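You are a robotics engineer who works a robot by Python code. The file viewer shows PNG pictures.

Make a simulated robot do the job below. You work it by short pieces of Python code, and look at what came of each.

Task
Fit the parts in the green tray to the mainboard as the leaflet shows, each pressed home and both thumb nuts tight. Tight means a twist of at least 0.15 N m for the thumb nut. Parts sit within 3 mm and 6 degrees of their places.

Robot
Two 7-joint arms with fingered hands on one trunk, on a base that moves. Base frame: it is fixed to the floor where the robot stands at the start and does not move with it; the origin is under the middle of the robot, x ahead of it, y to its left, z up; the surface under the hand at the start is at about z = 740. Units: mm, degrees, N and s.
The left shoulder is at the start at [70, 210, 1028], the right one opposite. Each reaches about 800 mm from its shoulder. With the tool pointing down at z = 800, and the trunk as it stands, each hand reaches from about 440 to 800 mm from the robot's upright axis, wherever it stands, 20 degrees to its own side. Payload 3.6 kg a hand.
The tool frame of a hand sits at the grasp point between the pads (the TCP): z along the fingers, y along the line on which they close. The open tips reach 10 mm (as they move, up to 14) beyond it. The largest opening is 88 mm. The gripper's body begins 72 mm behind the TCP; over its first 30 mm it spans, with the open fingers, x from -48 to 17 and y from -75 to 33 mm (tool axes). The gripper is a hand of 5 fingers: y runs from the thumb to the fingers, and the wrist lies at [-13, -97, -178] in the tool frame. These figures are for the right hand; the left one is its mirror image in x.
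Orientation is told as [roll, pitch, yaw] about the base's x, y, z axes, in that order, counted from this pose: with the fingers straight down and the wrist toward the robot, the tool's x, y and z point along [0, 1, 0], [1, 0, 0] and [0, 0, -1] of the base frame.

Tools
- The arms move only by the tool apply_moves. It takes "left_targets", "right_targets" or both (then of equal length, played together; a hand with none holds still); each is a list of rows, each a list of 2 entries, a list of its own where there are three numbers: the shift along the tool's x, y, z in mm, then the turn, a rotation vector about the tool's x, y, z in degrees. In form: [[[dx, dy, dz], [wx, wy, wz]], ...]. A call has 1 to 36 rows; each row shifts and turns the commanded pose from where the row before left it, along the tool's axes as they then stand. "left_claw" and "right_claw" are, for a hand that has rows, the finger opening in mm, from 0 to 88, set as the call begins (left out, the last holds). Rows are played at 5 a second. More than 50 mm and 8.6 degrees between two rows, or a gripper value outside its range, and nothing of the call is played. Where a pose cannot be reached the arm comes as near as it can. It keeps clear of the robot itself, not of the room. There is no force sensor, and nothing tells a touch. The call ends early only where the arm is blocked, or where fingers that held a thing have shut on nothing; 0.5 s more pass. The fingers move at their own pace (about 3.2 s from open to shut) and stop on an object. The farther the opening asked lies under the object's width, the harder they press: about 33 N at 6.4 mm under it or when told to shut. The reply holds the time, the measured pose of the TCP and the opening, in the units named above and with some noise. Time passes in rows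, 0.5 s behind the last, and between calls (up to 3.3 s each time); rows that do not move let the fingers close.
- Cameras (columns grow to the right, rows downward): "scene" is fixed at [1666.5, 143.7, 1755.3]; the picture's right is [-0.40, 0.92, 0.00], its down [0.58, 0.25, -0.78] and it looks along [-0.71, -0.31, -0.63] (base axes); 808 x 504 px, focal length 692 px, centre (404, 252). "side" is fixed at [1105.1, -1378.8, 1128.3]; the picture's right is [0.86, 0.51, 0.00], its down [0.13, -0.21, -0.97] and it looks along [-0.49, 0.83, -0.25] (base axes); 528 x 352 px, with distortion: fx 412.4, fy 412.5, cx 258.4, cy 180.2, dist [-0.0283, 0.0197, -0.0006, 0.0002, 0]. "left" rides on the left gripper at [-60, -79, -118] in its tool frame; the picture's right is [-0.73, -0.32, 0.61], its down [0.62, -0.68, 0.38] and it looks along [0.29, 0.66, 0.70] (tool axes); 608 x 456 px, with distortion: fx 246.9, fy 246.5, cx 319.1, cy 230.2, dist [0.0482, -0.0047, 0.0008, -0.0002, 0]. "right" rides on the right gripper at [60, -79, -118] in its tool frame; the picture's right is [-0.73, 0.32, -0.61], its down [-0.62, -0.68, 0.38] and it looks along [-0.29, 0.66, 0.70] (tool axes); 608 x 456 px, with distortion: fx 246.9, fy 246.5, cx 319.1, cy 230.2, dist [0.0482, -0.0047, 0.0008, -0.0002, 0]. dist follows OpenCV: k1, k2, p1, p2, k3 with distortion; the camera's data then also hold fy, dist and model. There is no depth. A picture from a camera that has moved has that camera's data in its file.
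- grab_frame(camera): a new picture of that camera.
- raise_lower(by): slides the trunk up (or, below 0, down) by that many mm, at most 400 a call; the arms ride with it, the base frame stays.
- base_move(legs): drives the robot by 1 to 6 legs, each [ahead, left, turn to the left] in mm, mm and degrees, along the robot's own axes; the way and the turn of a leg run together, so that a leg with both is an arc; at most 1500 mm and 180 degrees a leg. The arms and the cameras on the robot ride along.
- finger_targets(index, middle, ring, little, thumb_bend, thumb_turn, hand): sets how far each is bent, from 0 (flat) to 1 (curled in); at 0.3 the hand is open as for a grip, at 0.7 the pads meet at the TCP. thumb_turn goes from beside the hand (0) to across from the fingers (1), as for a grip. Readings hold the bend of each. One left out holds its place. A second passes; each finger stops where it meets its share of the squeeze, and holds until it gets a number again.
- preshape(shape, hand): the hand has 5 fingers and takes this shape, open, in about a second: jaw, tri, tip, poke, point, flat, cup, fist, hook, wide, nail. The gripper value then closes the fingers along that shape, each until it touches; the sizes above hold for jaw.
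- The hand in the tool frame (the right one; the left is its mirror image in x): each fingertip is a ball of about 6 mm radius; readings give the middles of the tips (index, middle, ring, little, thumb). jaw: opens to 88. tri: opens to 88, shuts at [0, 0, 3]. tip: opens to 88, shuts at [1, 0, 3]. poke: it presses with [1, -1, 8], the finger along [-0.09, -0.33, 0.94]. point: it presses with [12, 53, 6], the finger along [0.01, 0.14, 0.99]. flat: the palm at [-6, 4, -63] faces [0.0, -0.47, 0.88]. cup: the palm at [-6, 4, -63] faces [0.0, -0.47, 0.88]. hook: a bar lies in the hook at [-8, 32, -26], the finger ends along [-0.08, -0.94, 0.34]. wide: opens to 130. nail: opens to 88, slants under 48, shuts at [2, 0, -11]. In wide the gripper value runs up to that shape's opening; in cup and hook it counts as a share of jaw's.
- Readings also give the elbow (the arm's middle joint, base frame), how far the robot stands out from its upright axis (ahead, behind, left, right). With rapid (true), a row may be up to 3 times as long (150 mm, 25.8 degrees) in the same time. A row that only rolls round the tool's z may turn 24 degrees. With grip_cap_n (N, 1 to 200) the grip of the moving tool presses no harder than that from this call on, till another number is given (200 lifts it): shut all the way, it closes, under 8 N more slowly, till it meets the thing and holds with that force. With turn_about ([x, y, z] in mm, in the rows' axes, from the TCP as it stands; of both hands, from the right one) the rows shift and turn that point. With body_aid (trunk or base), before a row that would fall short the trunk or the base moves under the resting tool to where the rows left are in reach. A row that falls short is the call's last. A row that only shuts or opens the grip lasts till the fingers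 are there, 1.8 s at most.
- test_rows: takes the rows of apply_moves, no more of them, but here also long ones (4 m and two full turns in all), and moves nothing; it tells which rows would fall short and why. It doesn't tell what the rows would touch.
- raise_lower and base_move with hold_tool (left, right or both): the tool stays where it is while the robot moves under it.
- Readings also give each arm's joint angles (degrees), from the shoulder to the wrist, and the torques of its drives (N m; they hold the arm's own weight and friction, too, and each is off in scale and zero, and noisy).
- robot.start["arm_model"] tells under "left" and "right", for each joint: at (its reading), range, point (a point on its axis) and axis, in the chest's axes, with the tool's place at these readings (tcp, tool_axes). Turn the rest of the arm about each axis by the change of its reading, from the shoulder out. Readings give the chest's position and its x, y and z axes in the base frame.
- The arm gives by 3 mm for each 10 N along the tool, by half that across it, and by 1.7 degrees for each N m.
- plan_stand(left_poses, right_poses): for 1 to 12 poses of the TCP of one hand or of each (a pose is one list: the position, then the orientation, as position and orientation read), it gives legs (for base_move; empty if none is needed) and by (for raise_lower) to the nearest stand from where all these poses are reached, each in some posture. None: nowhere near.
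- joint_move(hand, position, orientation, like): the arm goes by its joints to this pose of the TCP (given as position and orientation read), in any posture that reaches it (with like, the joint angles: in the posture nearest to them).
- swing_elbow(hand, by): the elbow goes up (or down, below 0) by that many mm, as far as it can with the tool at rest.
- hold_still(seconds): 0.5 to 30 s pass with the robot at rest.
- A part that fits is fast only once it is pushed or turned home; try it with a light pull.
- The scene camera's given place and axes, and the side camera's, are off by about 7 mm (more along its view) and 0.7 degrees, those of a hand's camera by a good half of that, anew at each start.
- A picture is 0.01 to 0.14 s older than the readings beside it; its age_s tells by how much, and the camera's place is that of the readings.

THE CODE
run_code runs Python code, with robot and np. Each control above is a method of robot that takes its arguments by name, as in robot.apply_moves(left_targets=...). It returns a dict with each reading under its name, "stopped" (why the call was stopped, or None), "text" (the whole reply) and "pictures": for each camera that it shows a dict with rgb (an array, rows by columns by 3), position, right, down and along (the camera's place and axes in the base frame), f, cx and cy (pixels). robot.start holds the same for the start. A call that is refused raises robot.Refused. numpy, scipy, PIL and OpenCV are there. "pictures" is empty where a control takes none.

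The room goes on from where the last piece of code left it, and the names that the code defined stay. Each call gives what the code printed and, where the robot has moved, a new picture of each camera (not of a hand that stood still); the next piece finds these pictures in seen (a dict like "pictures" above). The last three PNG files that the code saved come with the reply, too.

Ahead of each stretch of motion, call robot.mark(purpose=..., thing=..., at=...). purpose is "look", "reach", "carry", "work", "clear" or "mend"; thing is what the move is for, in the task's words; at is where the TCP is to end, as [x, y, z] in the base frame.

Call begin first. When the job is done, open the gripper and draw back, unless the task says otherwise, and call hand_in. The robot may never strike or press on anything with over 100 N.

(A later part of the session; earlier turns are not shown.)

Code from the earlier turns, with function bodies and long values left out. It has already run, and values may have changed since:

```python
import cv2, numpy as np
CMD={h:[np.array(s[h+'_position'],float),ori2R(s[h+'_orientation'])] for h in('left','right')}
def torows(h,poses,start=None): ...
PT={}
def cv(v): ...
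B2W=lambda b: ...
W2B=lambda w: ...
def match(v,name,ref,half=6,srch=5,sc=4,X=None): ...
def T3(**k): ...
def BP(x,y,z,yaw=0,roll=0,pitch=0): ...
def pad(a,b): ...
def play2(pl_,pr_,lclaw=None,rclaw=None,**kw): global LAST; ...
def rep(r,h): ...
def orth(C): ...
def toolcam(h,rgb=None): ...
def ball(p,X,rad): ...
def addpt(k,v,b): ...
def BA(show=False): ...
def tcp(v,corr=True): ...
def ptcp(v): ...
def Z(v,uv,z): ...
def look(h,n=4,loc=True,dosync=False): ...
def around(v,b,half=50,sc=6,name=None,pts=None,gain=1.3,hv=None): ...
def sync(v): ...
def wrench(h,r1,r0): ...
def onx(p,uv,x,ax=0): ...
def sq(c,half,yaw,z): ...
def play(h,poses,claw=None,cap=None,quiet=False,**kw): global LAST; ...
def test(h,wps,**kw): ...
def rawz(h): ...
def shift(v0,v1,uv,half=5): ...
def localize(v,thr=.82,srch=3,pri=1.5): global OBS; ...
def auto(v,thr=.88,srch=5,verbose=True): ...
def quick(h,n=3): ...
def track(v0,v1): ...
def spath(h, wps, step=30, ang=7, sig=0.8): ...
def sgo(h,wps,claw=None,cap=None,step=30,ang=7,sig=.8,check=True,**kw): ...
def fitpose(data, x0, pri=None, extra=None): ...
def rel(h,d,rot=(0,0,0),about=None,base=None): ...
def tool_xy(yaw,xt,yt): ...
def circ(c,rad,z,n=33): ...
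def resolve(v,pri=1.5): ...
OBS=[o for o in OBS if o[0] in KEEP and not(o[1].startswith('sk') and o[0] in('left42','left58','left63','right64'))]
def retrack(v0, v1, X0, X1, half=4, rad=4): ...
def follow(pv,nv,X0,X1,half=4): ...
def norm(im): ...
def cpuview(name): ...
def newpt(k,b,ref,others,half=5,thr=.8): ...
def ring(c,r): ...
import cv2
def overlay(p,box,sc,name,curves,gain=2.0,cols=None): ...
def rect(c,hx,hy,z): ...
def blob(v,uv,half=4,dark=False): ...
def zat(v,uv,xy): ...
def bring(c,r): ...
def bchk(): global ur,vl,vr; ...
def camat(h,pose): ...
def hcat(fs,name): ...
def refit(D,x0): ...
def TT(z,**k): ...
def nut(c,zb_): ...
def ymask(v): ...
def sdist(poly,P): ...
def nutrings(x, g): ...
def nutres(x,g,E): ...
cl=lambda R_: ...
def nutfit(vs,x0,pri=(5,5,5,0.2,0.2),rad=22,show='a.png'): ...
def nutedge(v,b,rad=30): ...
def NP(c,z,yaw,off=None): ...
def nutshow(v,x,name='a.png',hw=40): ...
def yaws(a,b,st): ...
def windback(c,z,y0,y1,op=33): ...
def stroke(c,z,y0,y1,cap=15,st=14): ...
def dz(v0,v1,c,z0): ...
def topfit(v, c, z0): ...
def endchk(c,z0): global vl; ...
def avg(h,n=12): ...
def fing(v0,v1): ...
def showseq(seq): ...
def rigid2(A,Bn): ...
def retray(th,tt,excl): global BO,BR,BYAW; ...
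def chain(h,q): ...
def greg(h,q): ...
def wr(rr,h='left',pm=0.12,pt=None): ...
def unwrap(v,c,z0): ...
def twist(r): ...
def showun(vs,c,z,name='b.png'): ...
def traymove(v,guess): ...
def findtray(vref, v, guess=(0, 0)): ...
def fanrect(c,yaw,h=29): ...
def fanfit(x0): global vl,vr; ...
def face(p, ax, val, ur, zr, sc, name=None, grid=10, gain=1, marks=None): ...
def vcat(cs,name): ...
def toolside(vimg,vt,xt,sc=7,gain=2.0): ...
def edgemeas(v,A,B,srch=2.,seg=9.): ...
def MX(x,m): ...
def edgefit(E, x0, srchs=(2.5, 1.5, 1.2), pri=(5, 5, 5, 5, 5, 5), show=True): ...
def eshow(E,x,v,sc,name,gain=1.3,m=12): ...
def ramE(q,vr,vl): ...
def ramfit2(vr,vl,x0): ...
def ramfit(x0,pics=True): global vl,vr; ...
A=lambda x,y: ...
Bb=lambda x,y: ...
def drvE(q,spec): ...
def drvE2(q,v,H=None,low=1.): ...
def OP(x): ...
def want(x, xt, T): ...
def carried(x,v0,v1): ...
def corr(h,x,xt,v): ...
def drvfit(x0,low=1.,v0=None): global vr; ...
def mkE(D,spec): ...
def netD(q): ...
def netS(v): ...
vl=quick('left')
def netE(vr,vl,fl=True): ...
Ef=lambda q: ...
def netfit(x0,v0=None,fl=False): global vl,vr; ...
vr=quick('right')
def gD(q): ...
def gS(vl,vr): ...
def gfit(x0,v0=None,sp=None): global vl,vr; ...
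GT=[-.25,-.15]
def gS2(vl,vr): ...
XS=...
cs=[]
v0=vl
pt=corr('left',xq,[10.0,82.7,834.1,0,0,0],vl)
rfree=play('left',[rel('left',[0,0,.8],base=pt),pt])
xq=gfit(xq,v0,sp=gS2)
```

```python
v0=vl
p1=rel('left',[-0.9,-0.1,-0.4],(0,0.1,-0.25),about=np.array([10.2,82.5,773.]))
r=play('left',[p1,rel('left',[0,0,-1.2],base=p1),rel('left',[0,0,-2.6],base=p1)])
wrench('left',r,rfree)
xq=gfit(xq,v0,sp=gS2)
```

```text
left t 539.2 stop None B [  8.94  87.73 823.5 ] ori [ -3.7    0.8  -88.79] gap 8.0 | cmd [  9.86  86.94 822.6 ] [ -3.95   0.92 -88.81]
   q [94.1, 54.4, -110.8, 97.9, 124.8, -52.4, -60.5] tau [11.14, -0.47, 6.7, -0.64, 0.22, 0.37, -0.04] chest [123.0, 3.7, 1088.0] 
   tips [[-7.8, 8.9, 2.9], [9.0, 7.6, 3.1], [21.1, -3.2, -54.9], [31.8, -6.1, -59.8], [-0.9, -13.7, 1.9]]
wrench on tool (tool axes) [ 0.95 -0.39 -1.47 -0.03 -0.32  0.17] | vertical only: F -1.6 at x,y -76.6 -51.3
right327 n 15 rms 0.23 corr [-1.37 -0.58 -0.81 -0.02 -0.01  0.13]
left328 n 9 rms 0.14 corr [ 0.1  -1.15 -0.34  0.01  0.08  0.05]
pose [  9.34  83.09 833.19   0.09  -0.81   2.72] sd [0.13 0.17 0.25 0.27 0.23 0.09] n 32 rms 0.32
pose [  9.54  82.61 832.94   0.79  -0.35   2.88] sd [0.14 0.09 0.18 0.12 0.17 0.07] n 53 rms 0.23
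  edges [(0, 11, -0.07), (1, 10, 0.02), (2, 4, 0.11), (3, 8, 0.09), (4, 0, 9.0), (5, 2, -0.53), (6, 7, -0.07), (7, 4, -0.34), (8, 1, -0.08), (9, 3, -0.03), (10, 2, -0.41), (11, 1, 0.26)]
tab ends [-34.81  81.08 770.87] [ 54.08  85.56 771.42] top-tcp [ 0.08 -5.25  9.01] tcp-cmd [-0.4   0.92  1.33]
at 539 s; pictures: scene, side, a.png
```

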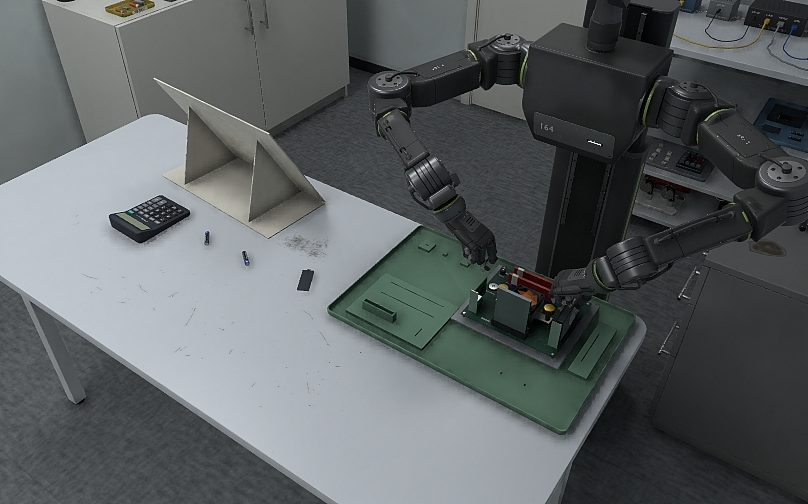

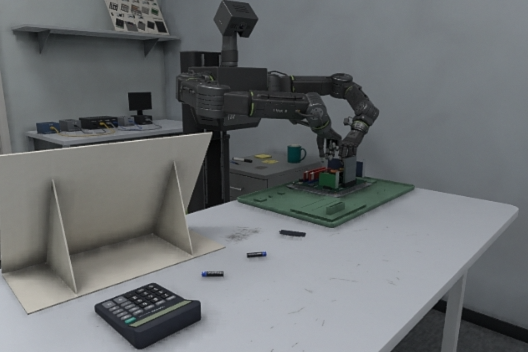

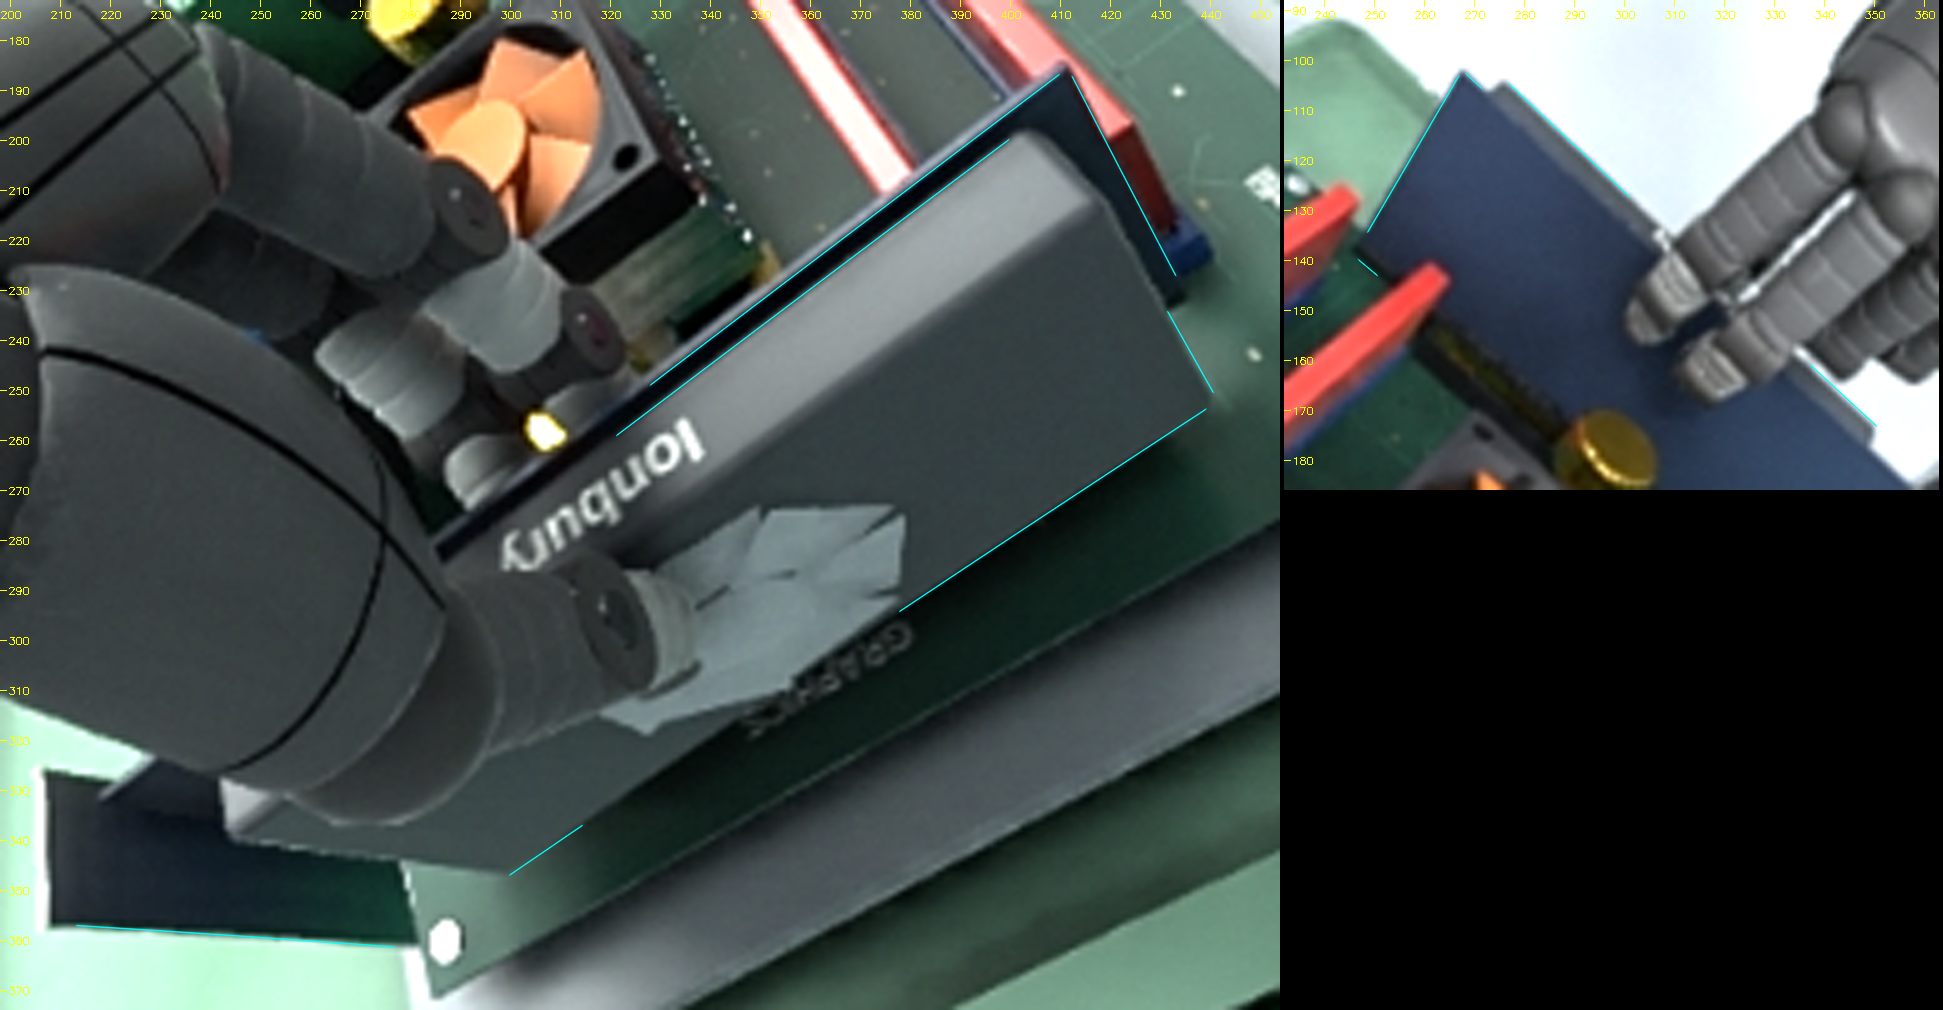

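```python
v0=vl;p0=tuple(CMD['left'])
r=play('left',[rel('left',[0,-.15*k,-.15*k],(0,0,-1.0*k),about=np.array([-8,82.4,771.]),base=p0) for k in (1,2,3)])
wrench('left',r,rfree)
xq=gfit(xq,v0,sp=gS2)
```

```text
left t 540.2 stop None B [ 10.91  87.12 822.  ] ori [ -4.     0.9  -91.79] gap 8.0 | cmd [ 10.08  85.55 822.15] [ -3.95   0.92 -91.81]
   q [94.1, 52.9, -111.4, 96.2, 126.5, -54.0, -64.1] tau [12.36, -0.53, 6.59, -0.34, 0.46, 0.21, 0.01] chest [122.2, 3.9, 1089.9] 
   tips [[-7.8, 8.9, 2.9], [9.0, 7.6, 3.1], [21.1, -3.2, -54.9], [31.8, -6.1, -59.8], [-0.9, -13.7, 1.9]]
wrench on tool (tool axes) [ 2.47  0.1   0.16  0.04 -0.37  0.2 ] | vertical only: F -0.3 at x,y 180.8 -190.1
right329 n 15 rms 0.27 corr [-1.31 -0.53 -0.83 -0.   -0.02  0.12]
left330 n 10 rms 0.42 corr [-0.05 -1.49  0.63  0.09  0.03  0.06]
pose [  9.91  81.14 831.29   0.62  -0.06  -0.18] sd [0.13 0.16 0.17 0.25 0.18 0.08] n 31 rms 0.23
pose [  9.89  80.94 831.38   0.95  -0.    -0.09] sd [0.12 0.08 0.14 0.1  0.15 0.07] n 53 rms 0.19
  edges [(0, 11, -0.07), (1, 10, 0.04), (2, 4, 0.09), (3, 8, 0.05), (4, 1, -0.13), (5, 2, -0.62), (6, 7, -0.03), (7, 3, -0.42), (8, 1, 0.04), (9, 3, -0.02), (10, 2, -0.21), (11, 1, 0.11)]
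tab ends [-34.86  81.89 769.58] [ 54.14  81.75 769.58] top-tcp [-0.05 -5.07  9.22] tcp-cmd [-0.14  0.46  0.01]
at 540 s; pictures: scene, left, side, a.png
```

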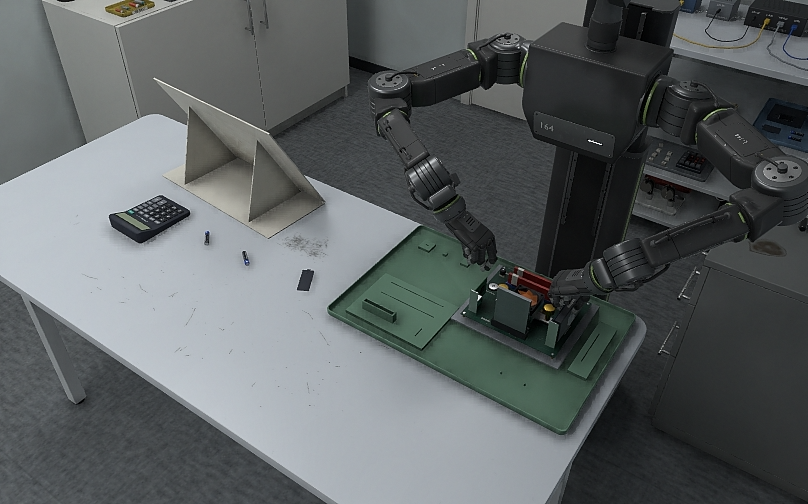

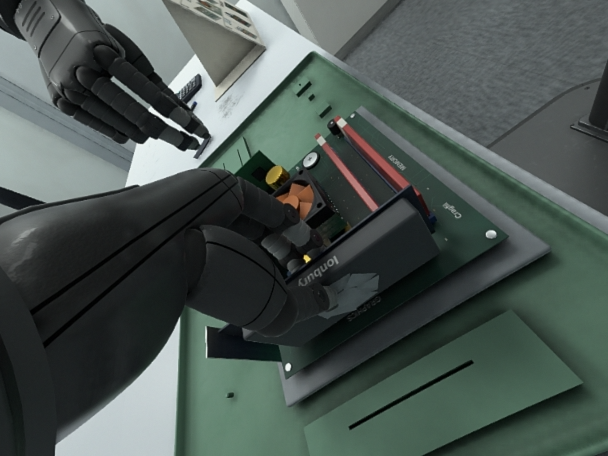

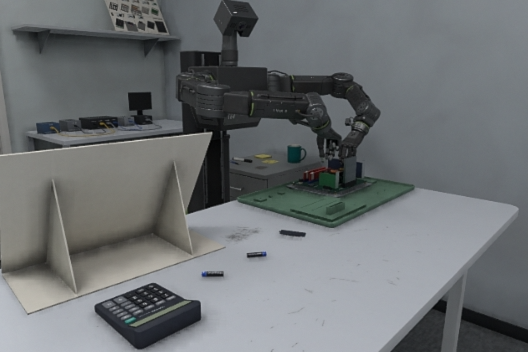

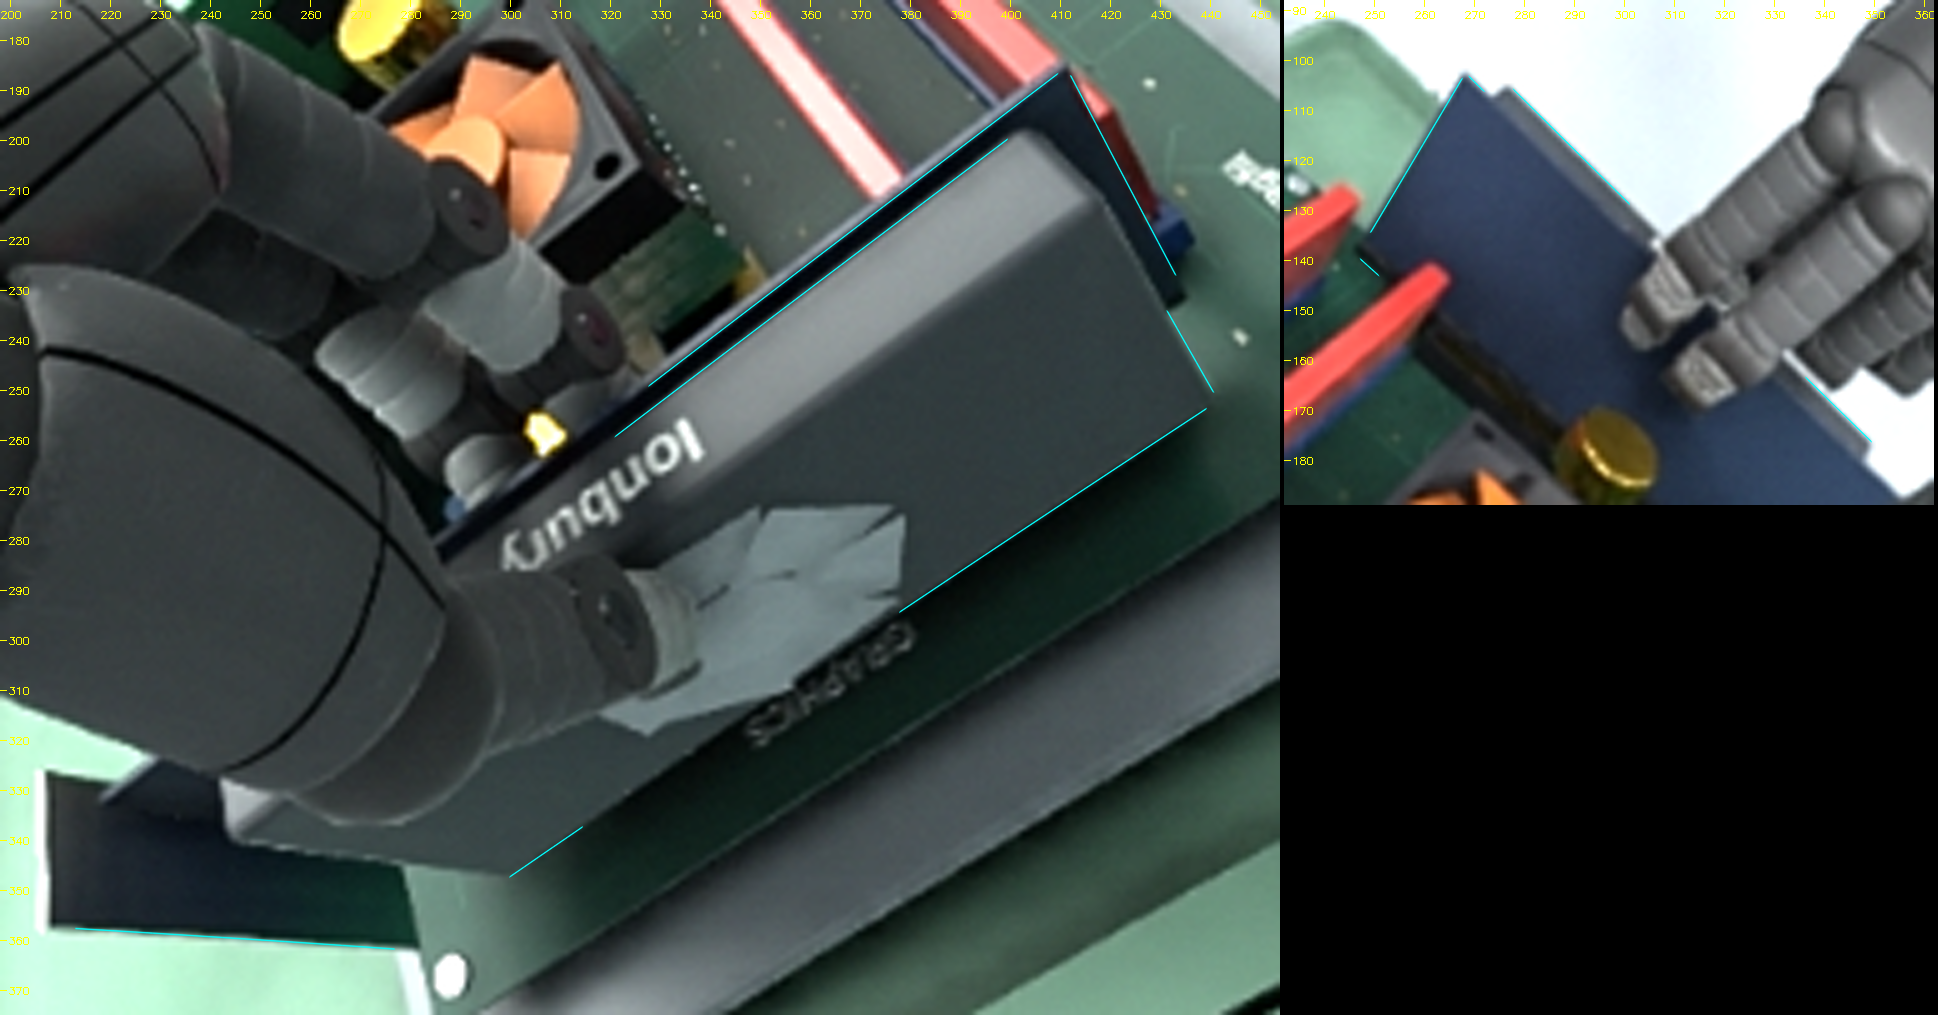

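```python
v0=vl;rfree=r
p1=rel('left',[0,0,-1.5],(-0.5,0,0),about=np.array([9.7,81.9,770.]))
r=play('left',[p1]+[rel('left',[0,0,-z],base=p1) for z in (2,4,6,7.5)])
wrench('left',r,rfree)
xq=gfit(xq,v0,sp=gS2)
```

```text
left t 541.4 stop None B [  8.71  88.8  817.3 ] ori [ -3.6    0.4  -91.79] gap 9.3 | cmd [ 10.08  86.01 813.12] [ -3.93   0.42 -91.81]
   q [93.0, 53.1, -111.1, 95.8, 126.6, -53.5, -65.3] tau [8.83, -0.9, 4.44, -1.41, -0.46, 0.69, -0.08] chest [120.9, 3.9, 1090.2] 
   tips [[-1.1, 9.8, 3.7], [9.0, 7.6, 1.7], [21.1, -3.2, -54.9], [31.8, -6.1, -59.8], [1.4, -15.1, 1.6]]
wrench on tool (tool axes) [-5.02 -1.52 -9.5  -0.12  0.25 -0.04] | vertical only: F -8.0 at x,y -58.9 -22.1
right331 n 17 rms 0.29 corr [-1.66 -0.27  0.57 -0.08 -0.    0.17]
left332 n 8 rms 0.18 corr [-0.98 -0.92  1.7   0.   -0.03  0.1 ]
pose [ 10.32  82.41 826.95  -0.13  -0.04   0.07] sd [0.13 0.16 0.2  0.25 0.2  0.09] n 31 rms 0.31
pose [ 10.18  82.07 827.19   0.46  -0.02   0.2 ] sd [0.12 0.09 0.17 0.11 0.17 0.07] n 52 rms 0.24
  edges [(0, 11, -0.08), (1, 10, 0.03), (2, 4, 0.14), (3, 8, 0.06), (4, 1, -0.33), (5, 1, -0.79), (6, 7, -0.11), (7, 3, -0.27), (8, 1, 0.12), (9, 3, -0.11), (10, 2, -0.56), (11, 1, 0.07)]
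tab ends [-34.55  82.27 765.37] [ 54.45  82.58 765.41] top-tcp [ 1.29 -5.18  9.82] tcp-cmd [-1.19  1.25  4.25]
at 541 s; pictures: scene, left, side, a.png
```

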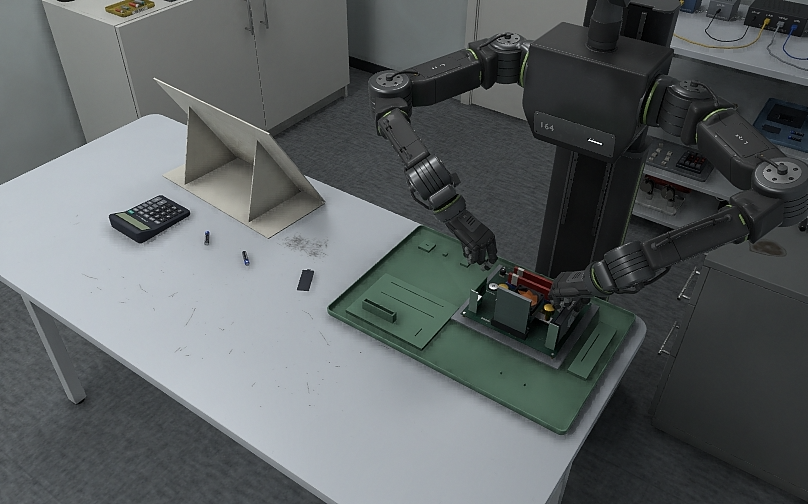

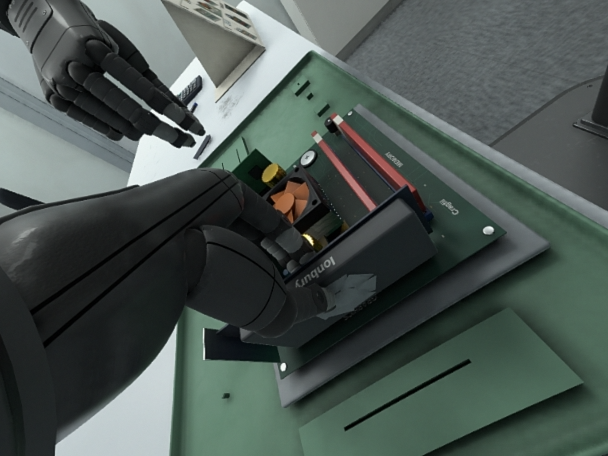

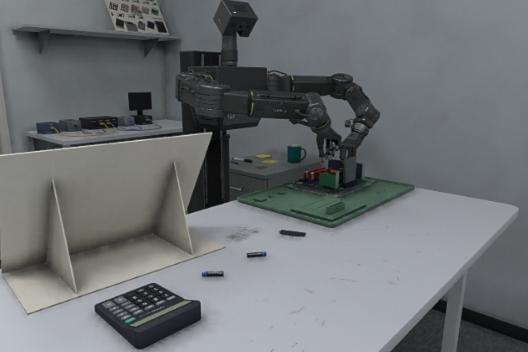

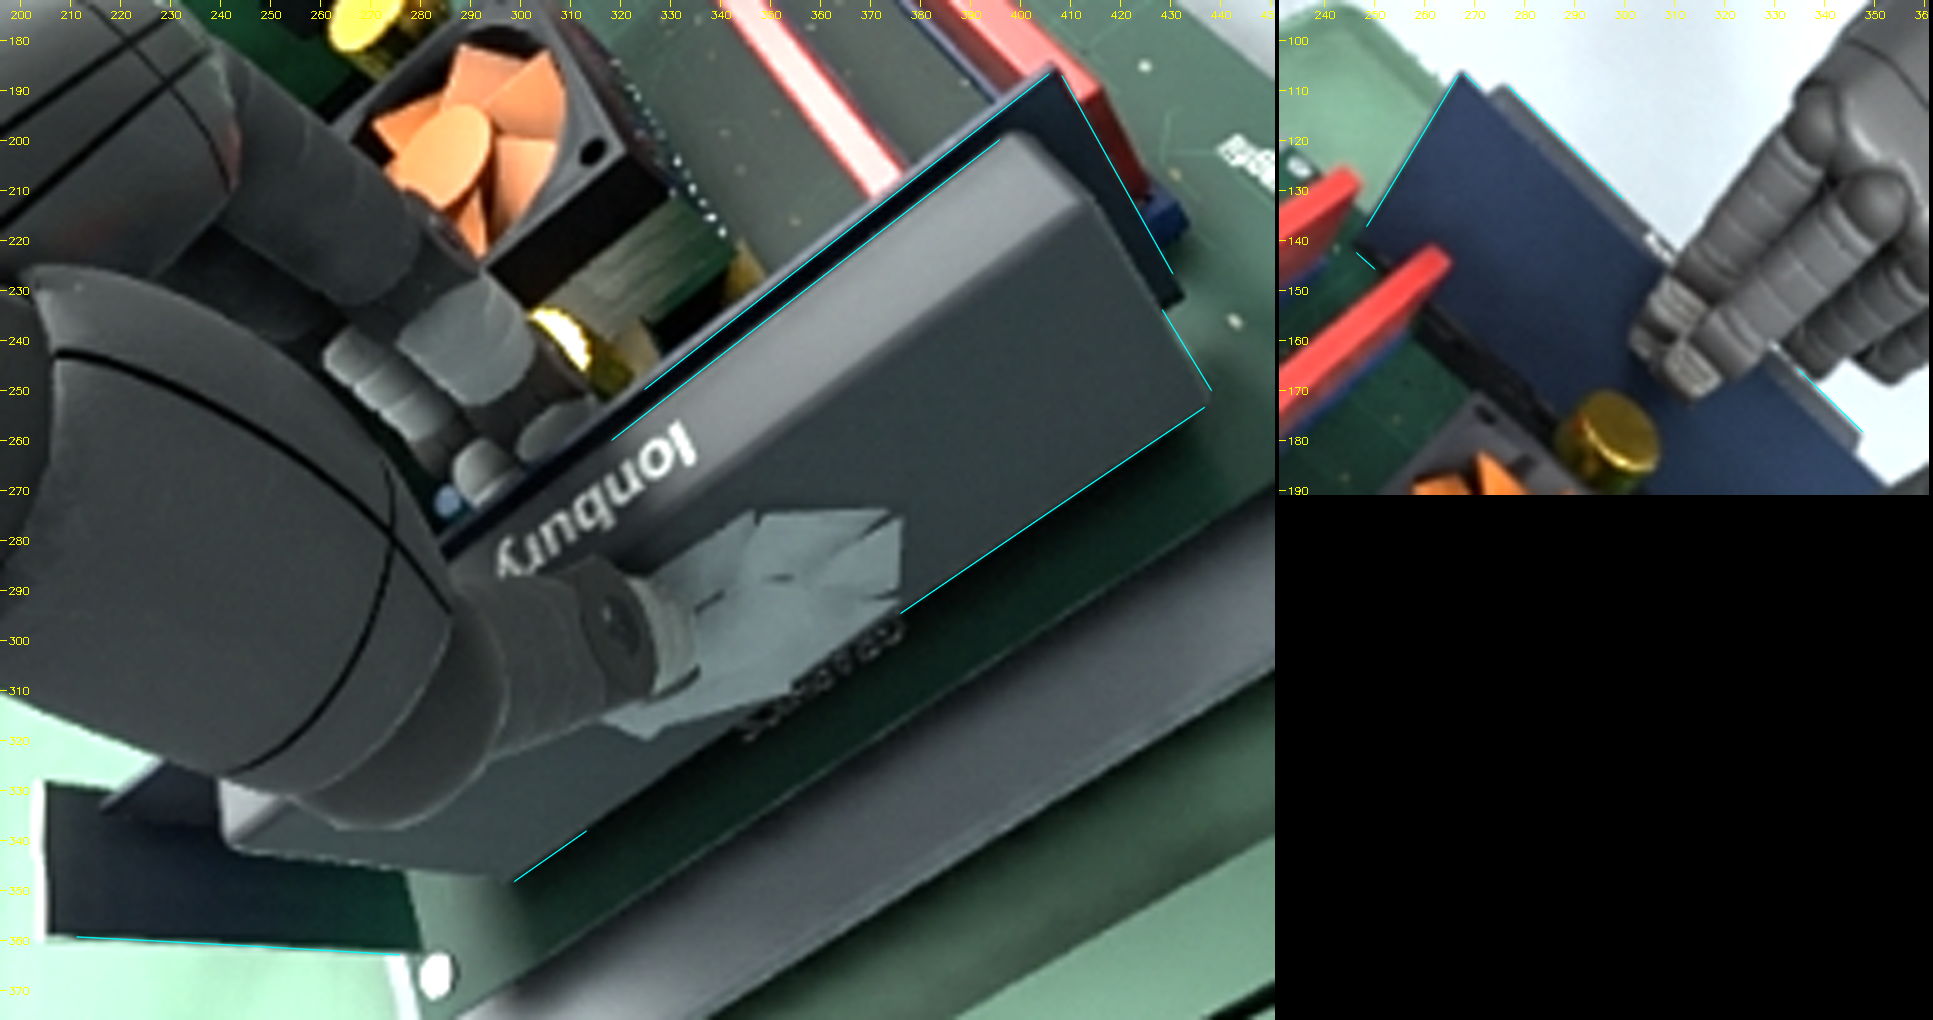

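```python
v0=vl;p1=tuple(CMD['left'])
r=play('left',[rel('left',[.08*z,-.12*z,-z],base=p1) for z in (3,6,8.5,8.5)])
wrench('left',r,rfree)
xq=gfit(xq,sp=gS2)
```

```text
left t 542.3 stop None B [  9.84  87.82 816.8 ] ori [ -3.4    0.5  -91.89] gap 9.3 | cmd [ 10.76  84.99 804.62] [ -3.93   0.42 -91.81]
   q [92.5, 52.7, -110.9, 95.4, 126.4, -53.2, -65.4] tau [3.55, -2.31, 0.58, -0.87, -1.17, 1.0, -0.21] chest [119.1, 5.7, 1089.0] 
   tips [[-1.4, 7.8, 1.7], [9.0, 7.6, 1.7], [21.1, -3.2, -54.9], [31.8, -6.1, -59.8], [1.4, -15.1, 1.6]]
wrench on tool (tool axes) [ -5.74  -5.48 -23.2   -0.09  -0.02   0.1 ] | vertical only: F -21.0 at x,y -36.4 -45.4
right333 n 17 rms 0.3 corr [-2.14  0.62  0.6  -0.02 -0.05  0.01]
left334 n 8 rms 0.17 corr [-0.37 -2.75  0.88  0.05 -0.01  0.18]
pose [ 10.23  82.32 827.03   0.02  -0.02   0.08] sd [0.12 0.16 0.18 0.26 0.19 0.08] n 31 rms 0.18
pose [ 10.2   82.03 827.23   0.48  -0.02   0.16] sd [0.11 0.08 0.16 0.11 0.16 0.07] n 53 rms 0.18
  edges [(0, 11, -0.08), (1, 11, 0.04), (2, 4, 0.08), (3, 8, 0.06), (4, 1, -0.31), (5, 1, -0.7), (6, 7, -0.08), (7, 3, -0.24), (8, 1, 0.07), (9, 3, -0.11), (10, 2, -0.32), (11, 1, 0.13)]
tab ends [-34.53  82.27 765.41] [ 54.47  82.53 765.45] top-tcp [ 1.1  -4.45 11.4 ] tcp-cmd [-1.66  1.5  11.21]
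at 542 s; pictures: scene, side, a.png
```

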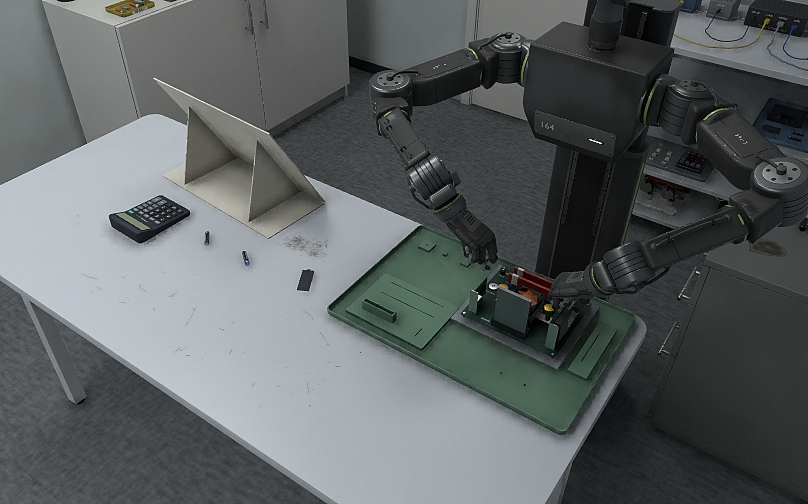

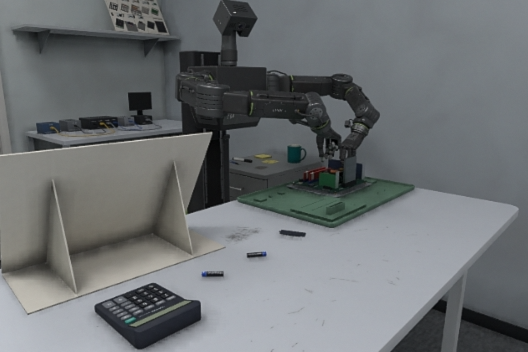

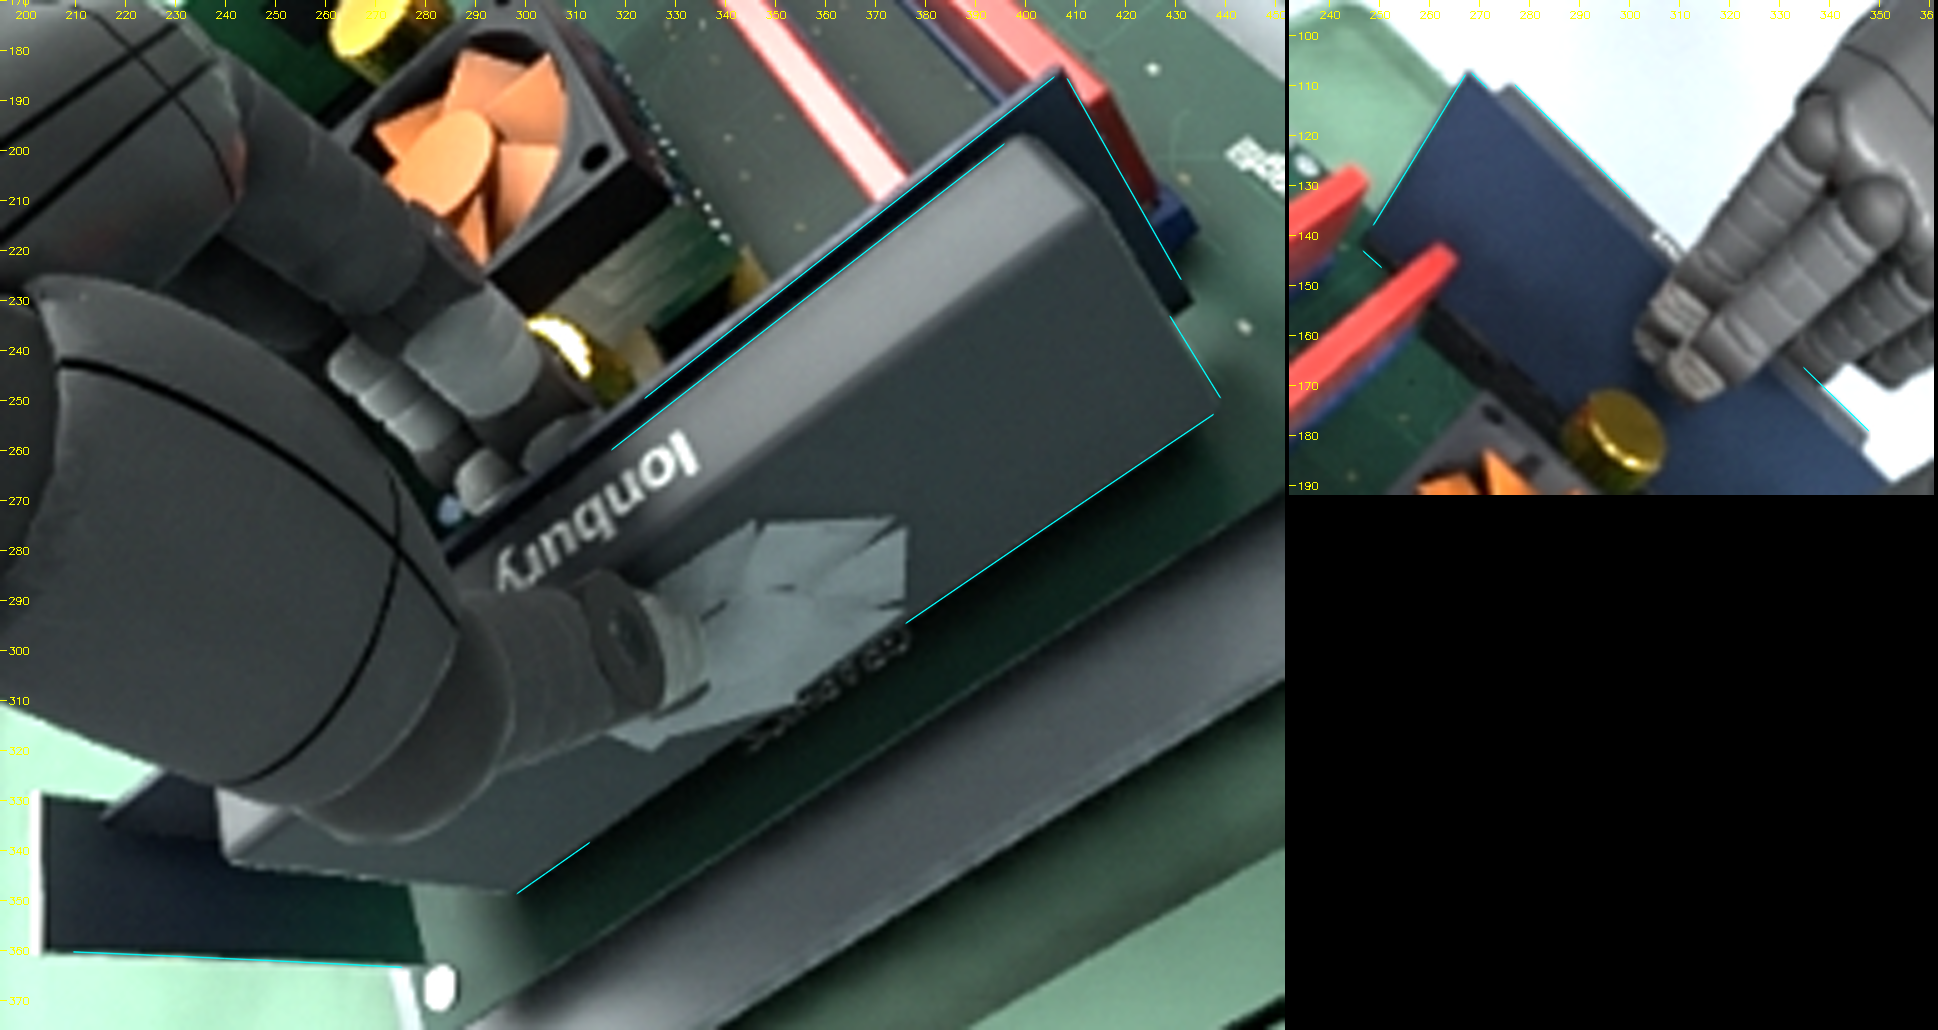

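```python
p1=tuple(CMD['left'])
r=play('left',[rel('left',[-1.2*min(1,z/12),1.1*min(1,z/12),z],base=p1) for z in (5,10,13,15.3)])
wrench('left',r,rfree)
xq=gfit(xq,sp=gS2)
```

```text
left t 543.6 stop None B [  8.37  88.01 817.8 ] ori [ -3.8    0.3  -91.99] gap 9.1 | cmd [  9.56  86.09 819.92] [ -3.93   0.42 -91.81]
   q [92.8, 53.4, -110.5, 96.2, 126.1, -53.8, -64.8] tau [13.93, 1.1, 8.58, -0.82, 0.5, 0.64, 0.06] chest [124.1, 4.6, 1089.2] 
   tips [[-0.6, 7.0, 2.7], [9.0, 7.6, 1.7], [21.1, -3.2, -54.9], [31.8, -6.1, -59.8], [1.4, -15.1, 1.6]]
wrench on tool (tool axes) [ 2.53  2.33  5.12  0.12 -0.79  0.54] | vertical only: F 4.6 at x,y 48.8 -31.1
right335 n 18 rms 0.29 corr [-2.24  0.37  0.33 -0.11  0.07  0.15]
left336 n 9 rms 0.2 corr [-0.37 -1.27  1.5   0.13 -0.01  0.11]
pose [ 10.49  82.29 826.85  -0.02  -0.08   0.05] sd [0.12 0.16 0.19 0.25 0.2  0.08] n 31 rms 0.28
pose [ 10.42  81.91 827.07   0.61  -0.02   0.19] sd [0.12 0.09 0.17 0.12 0.17 0.07] n 52 rms 0.21
  edges [(0, 11, -0.08), (1, 10, 0.02), (2, 4, 0.06), (3, 8, 0.07), (4, 1, -0.4), (5, 1, -0.64), (6, 7, -0.1), (7, 3, -0.33), (8, 1, 0.05), (9, 3, -0.1), (10, 2, -0.43), (11, 1, 0.12)]
tab ends [-34.31  82.28 765.26] [ 54.69  82.57 765.3 ] top-tcp [ 1.24 -5.15  9.17] tcp-cmd [-0.38  0.97 -2.01]
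at 544 s; pictures: scene, side, a.png
```

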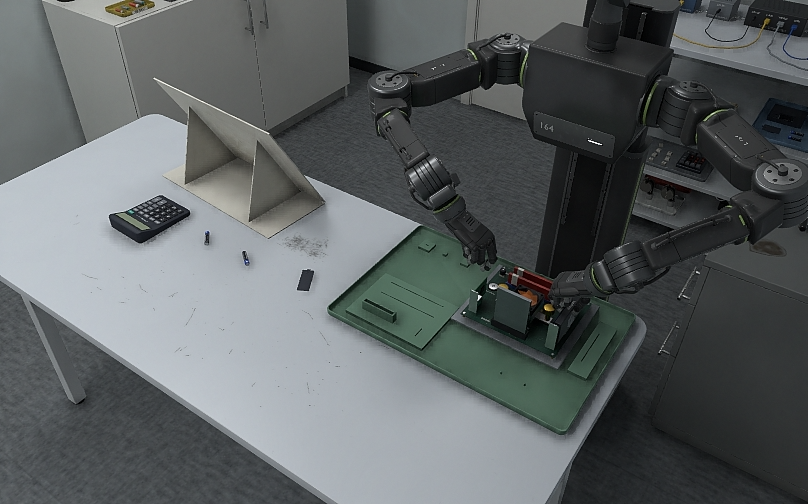

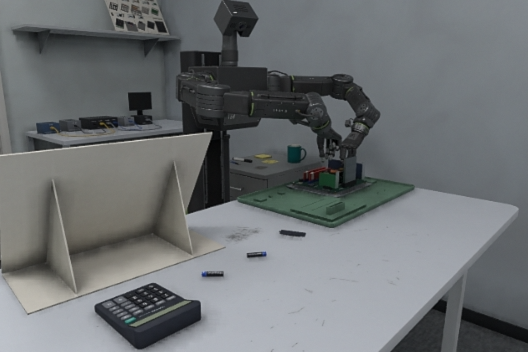

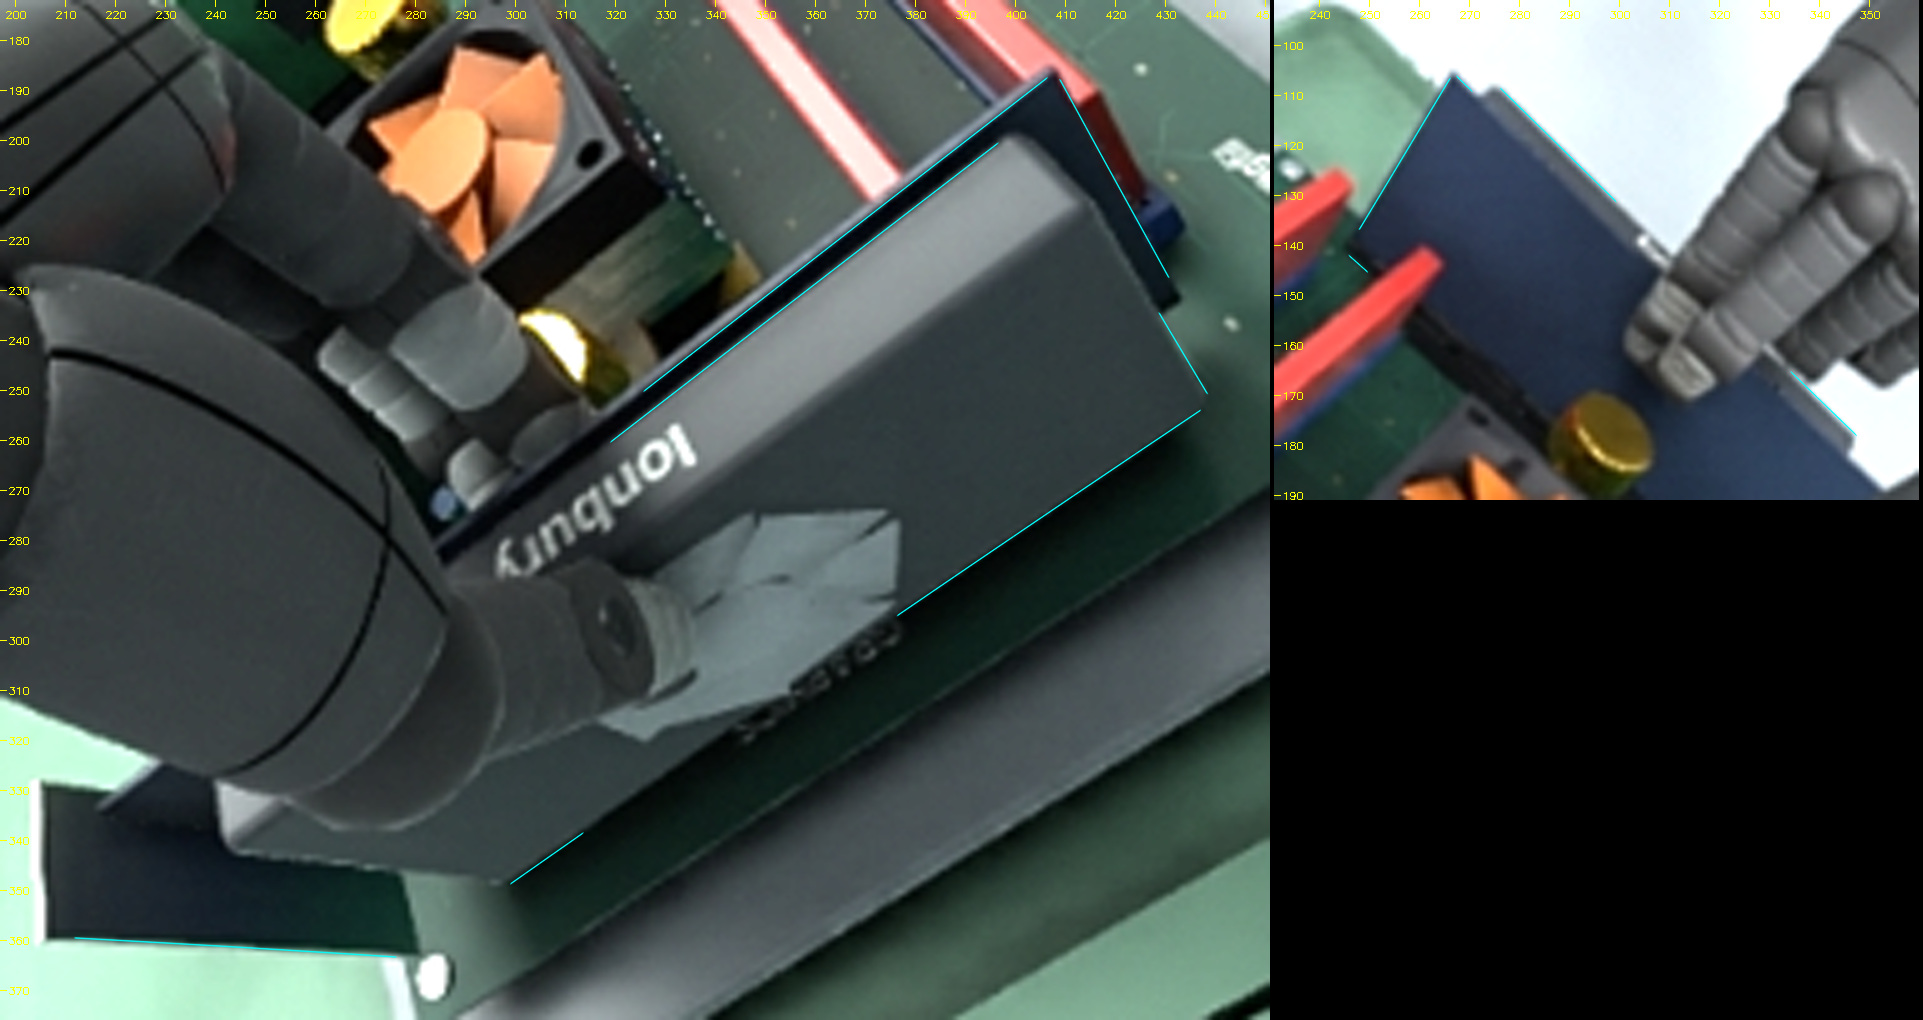

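```python
p0=rel('left',[0,0.3,-2])
L=[p0,p0,p0]+[rel('left',d,base=p0) for d in ([0,0,2],[0,0,10],[0,0,22],[-2,3,40],[-8,12,62],[-17,26,83],[-26,40,98],[-31,48,105],[-32,50,107])]
q0=tuple(CMD['right'])
Rr=[rel('right',np.array([-35,-40,58])*s,base=q0) for s in (0,0,0,0,.03,.1,.25,.45,.68,.86,.97,1)]
a=dict(left_targets=torows('left',L),right_targets=torows('right',Rr))
t=robot.test_rows(**a)['text'];print(t[:400])
if 'every row' in t.split('\n')[0]:
    robot.mark(purpose='clear',thing='graphics card',at=L[-1][0].tolist())
    r=robot.apply_moves(**a,left_claw=26.)
    print(r['stopped']);CMD['left']=list(L[-1]);CMD['right']=list(Rr[-1]);LAST=r;rep(r,'left');rep(r,'right')
```

```text
every row is in reach
left fingertips at the last pose, as now bent (base frame): [[598.0, 123.0, 922.0], [608.0, 120.0, 922.0], [626.0, 128.0, 979.0], [636.0, 126.0, 983.0], [605.0, 144.0, 923.0]]
right fingertips at the last pose, as now bent (base frame): [[572.0, -131.0, 927.0], [586.0, -133.0, 927.0], [597.0, -160.0, 974.0], [606.0, -162.0, 980.0], [574.0, -162.0, 925.0]]
None
left t 546.5 stop None B [-20.69 138.58 924.5 ] ori [ -3.7    0.3  -91.89] gap 26.2 | cmd [-22.44 136.39 924.92] [ -3.93   0.42 -91.81]
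   q [105.5, 65.7, -106.9, 104.5, 128.7, -68.1, -60.0] tau [10.4, -1.5, 6.83, -0.83, 0.26, 0.17, 0.06] chest [122.4, 5.0, 1088.5] 
   tips [[-6.7, 17.8, 3.8], [6.9, 19.2, 3.1], [21.2, -5.8, -46.4], [30.3, -7.2, -51.6], [-0.1, -20.0, 2.4]]
right t 546.5 stop None B [  10.46 -139.12  929.9 ] ori [ 1.6  -4.3  91.61] gap 17.6 | cmd [  11.51 -140.09  928.43] [ 1.6  -4.5  91.69]
   q [89.5, 41.0, -87.4, 99.4, 116.4, -59.5, -40.2] tau [13.59, 0.02, 6.0, 0.68, 0.49, 0.36, 0.1] chest [122.4, 5.0, 1088.5] 
   tips [[6.3, 15.5, 2.5], [-7.1, 14.5, 3.0], [-20.7, -5.1, -45.4], [-30.0, -6.3, -51.6], [-0.3, -15.7, 2.6]]
at 547 s; pictures: scene, right, left, side
```

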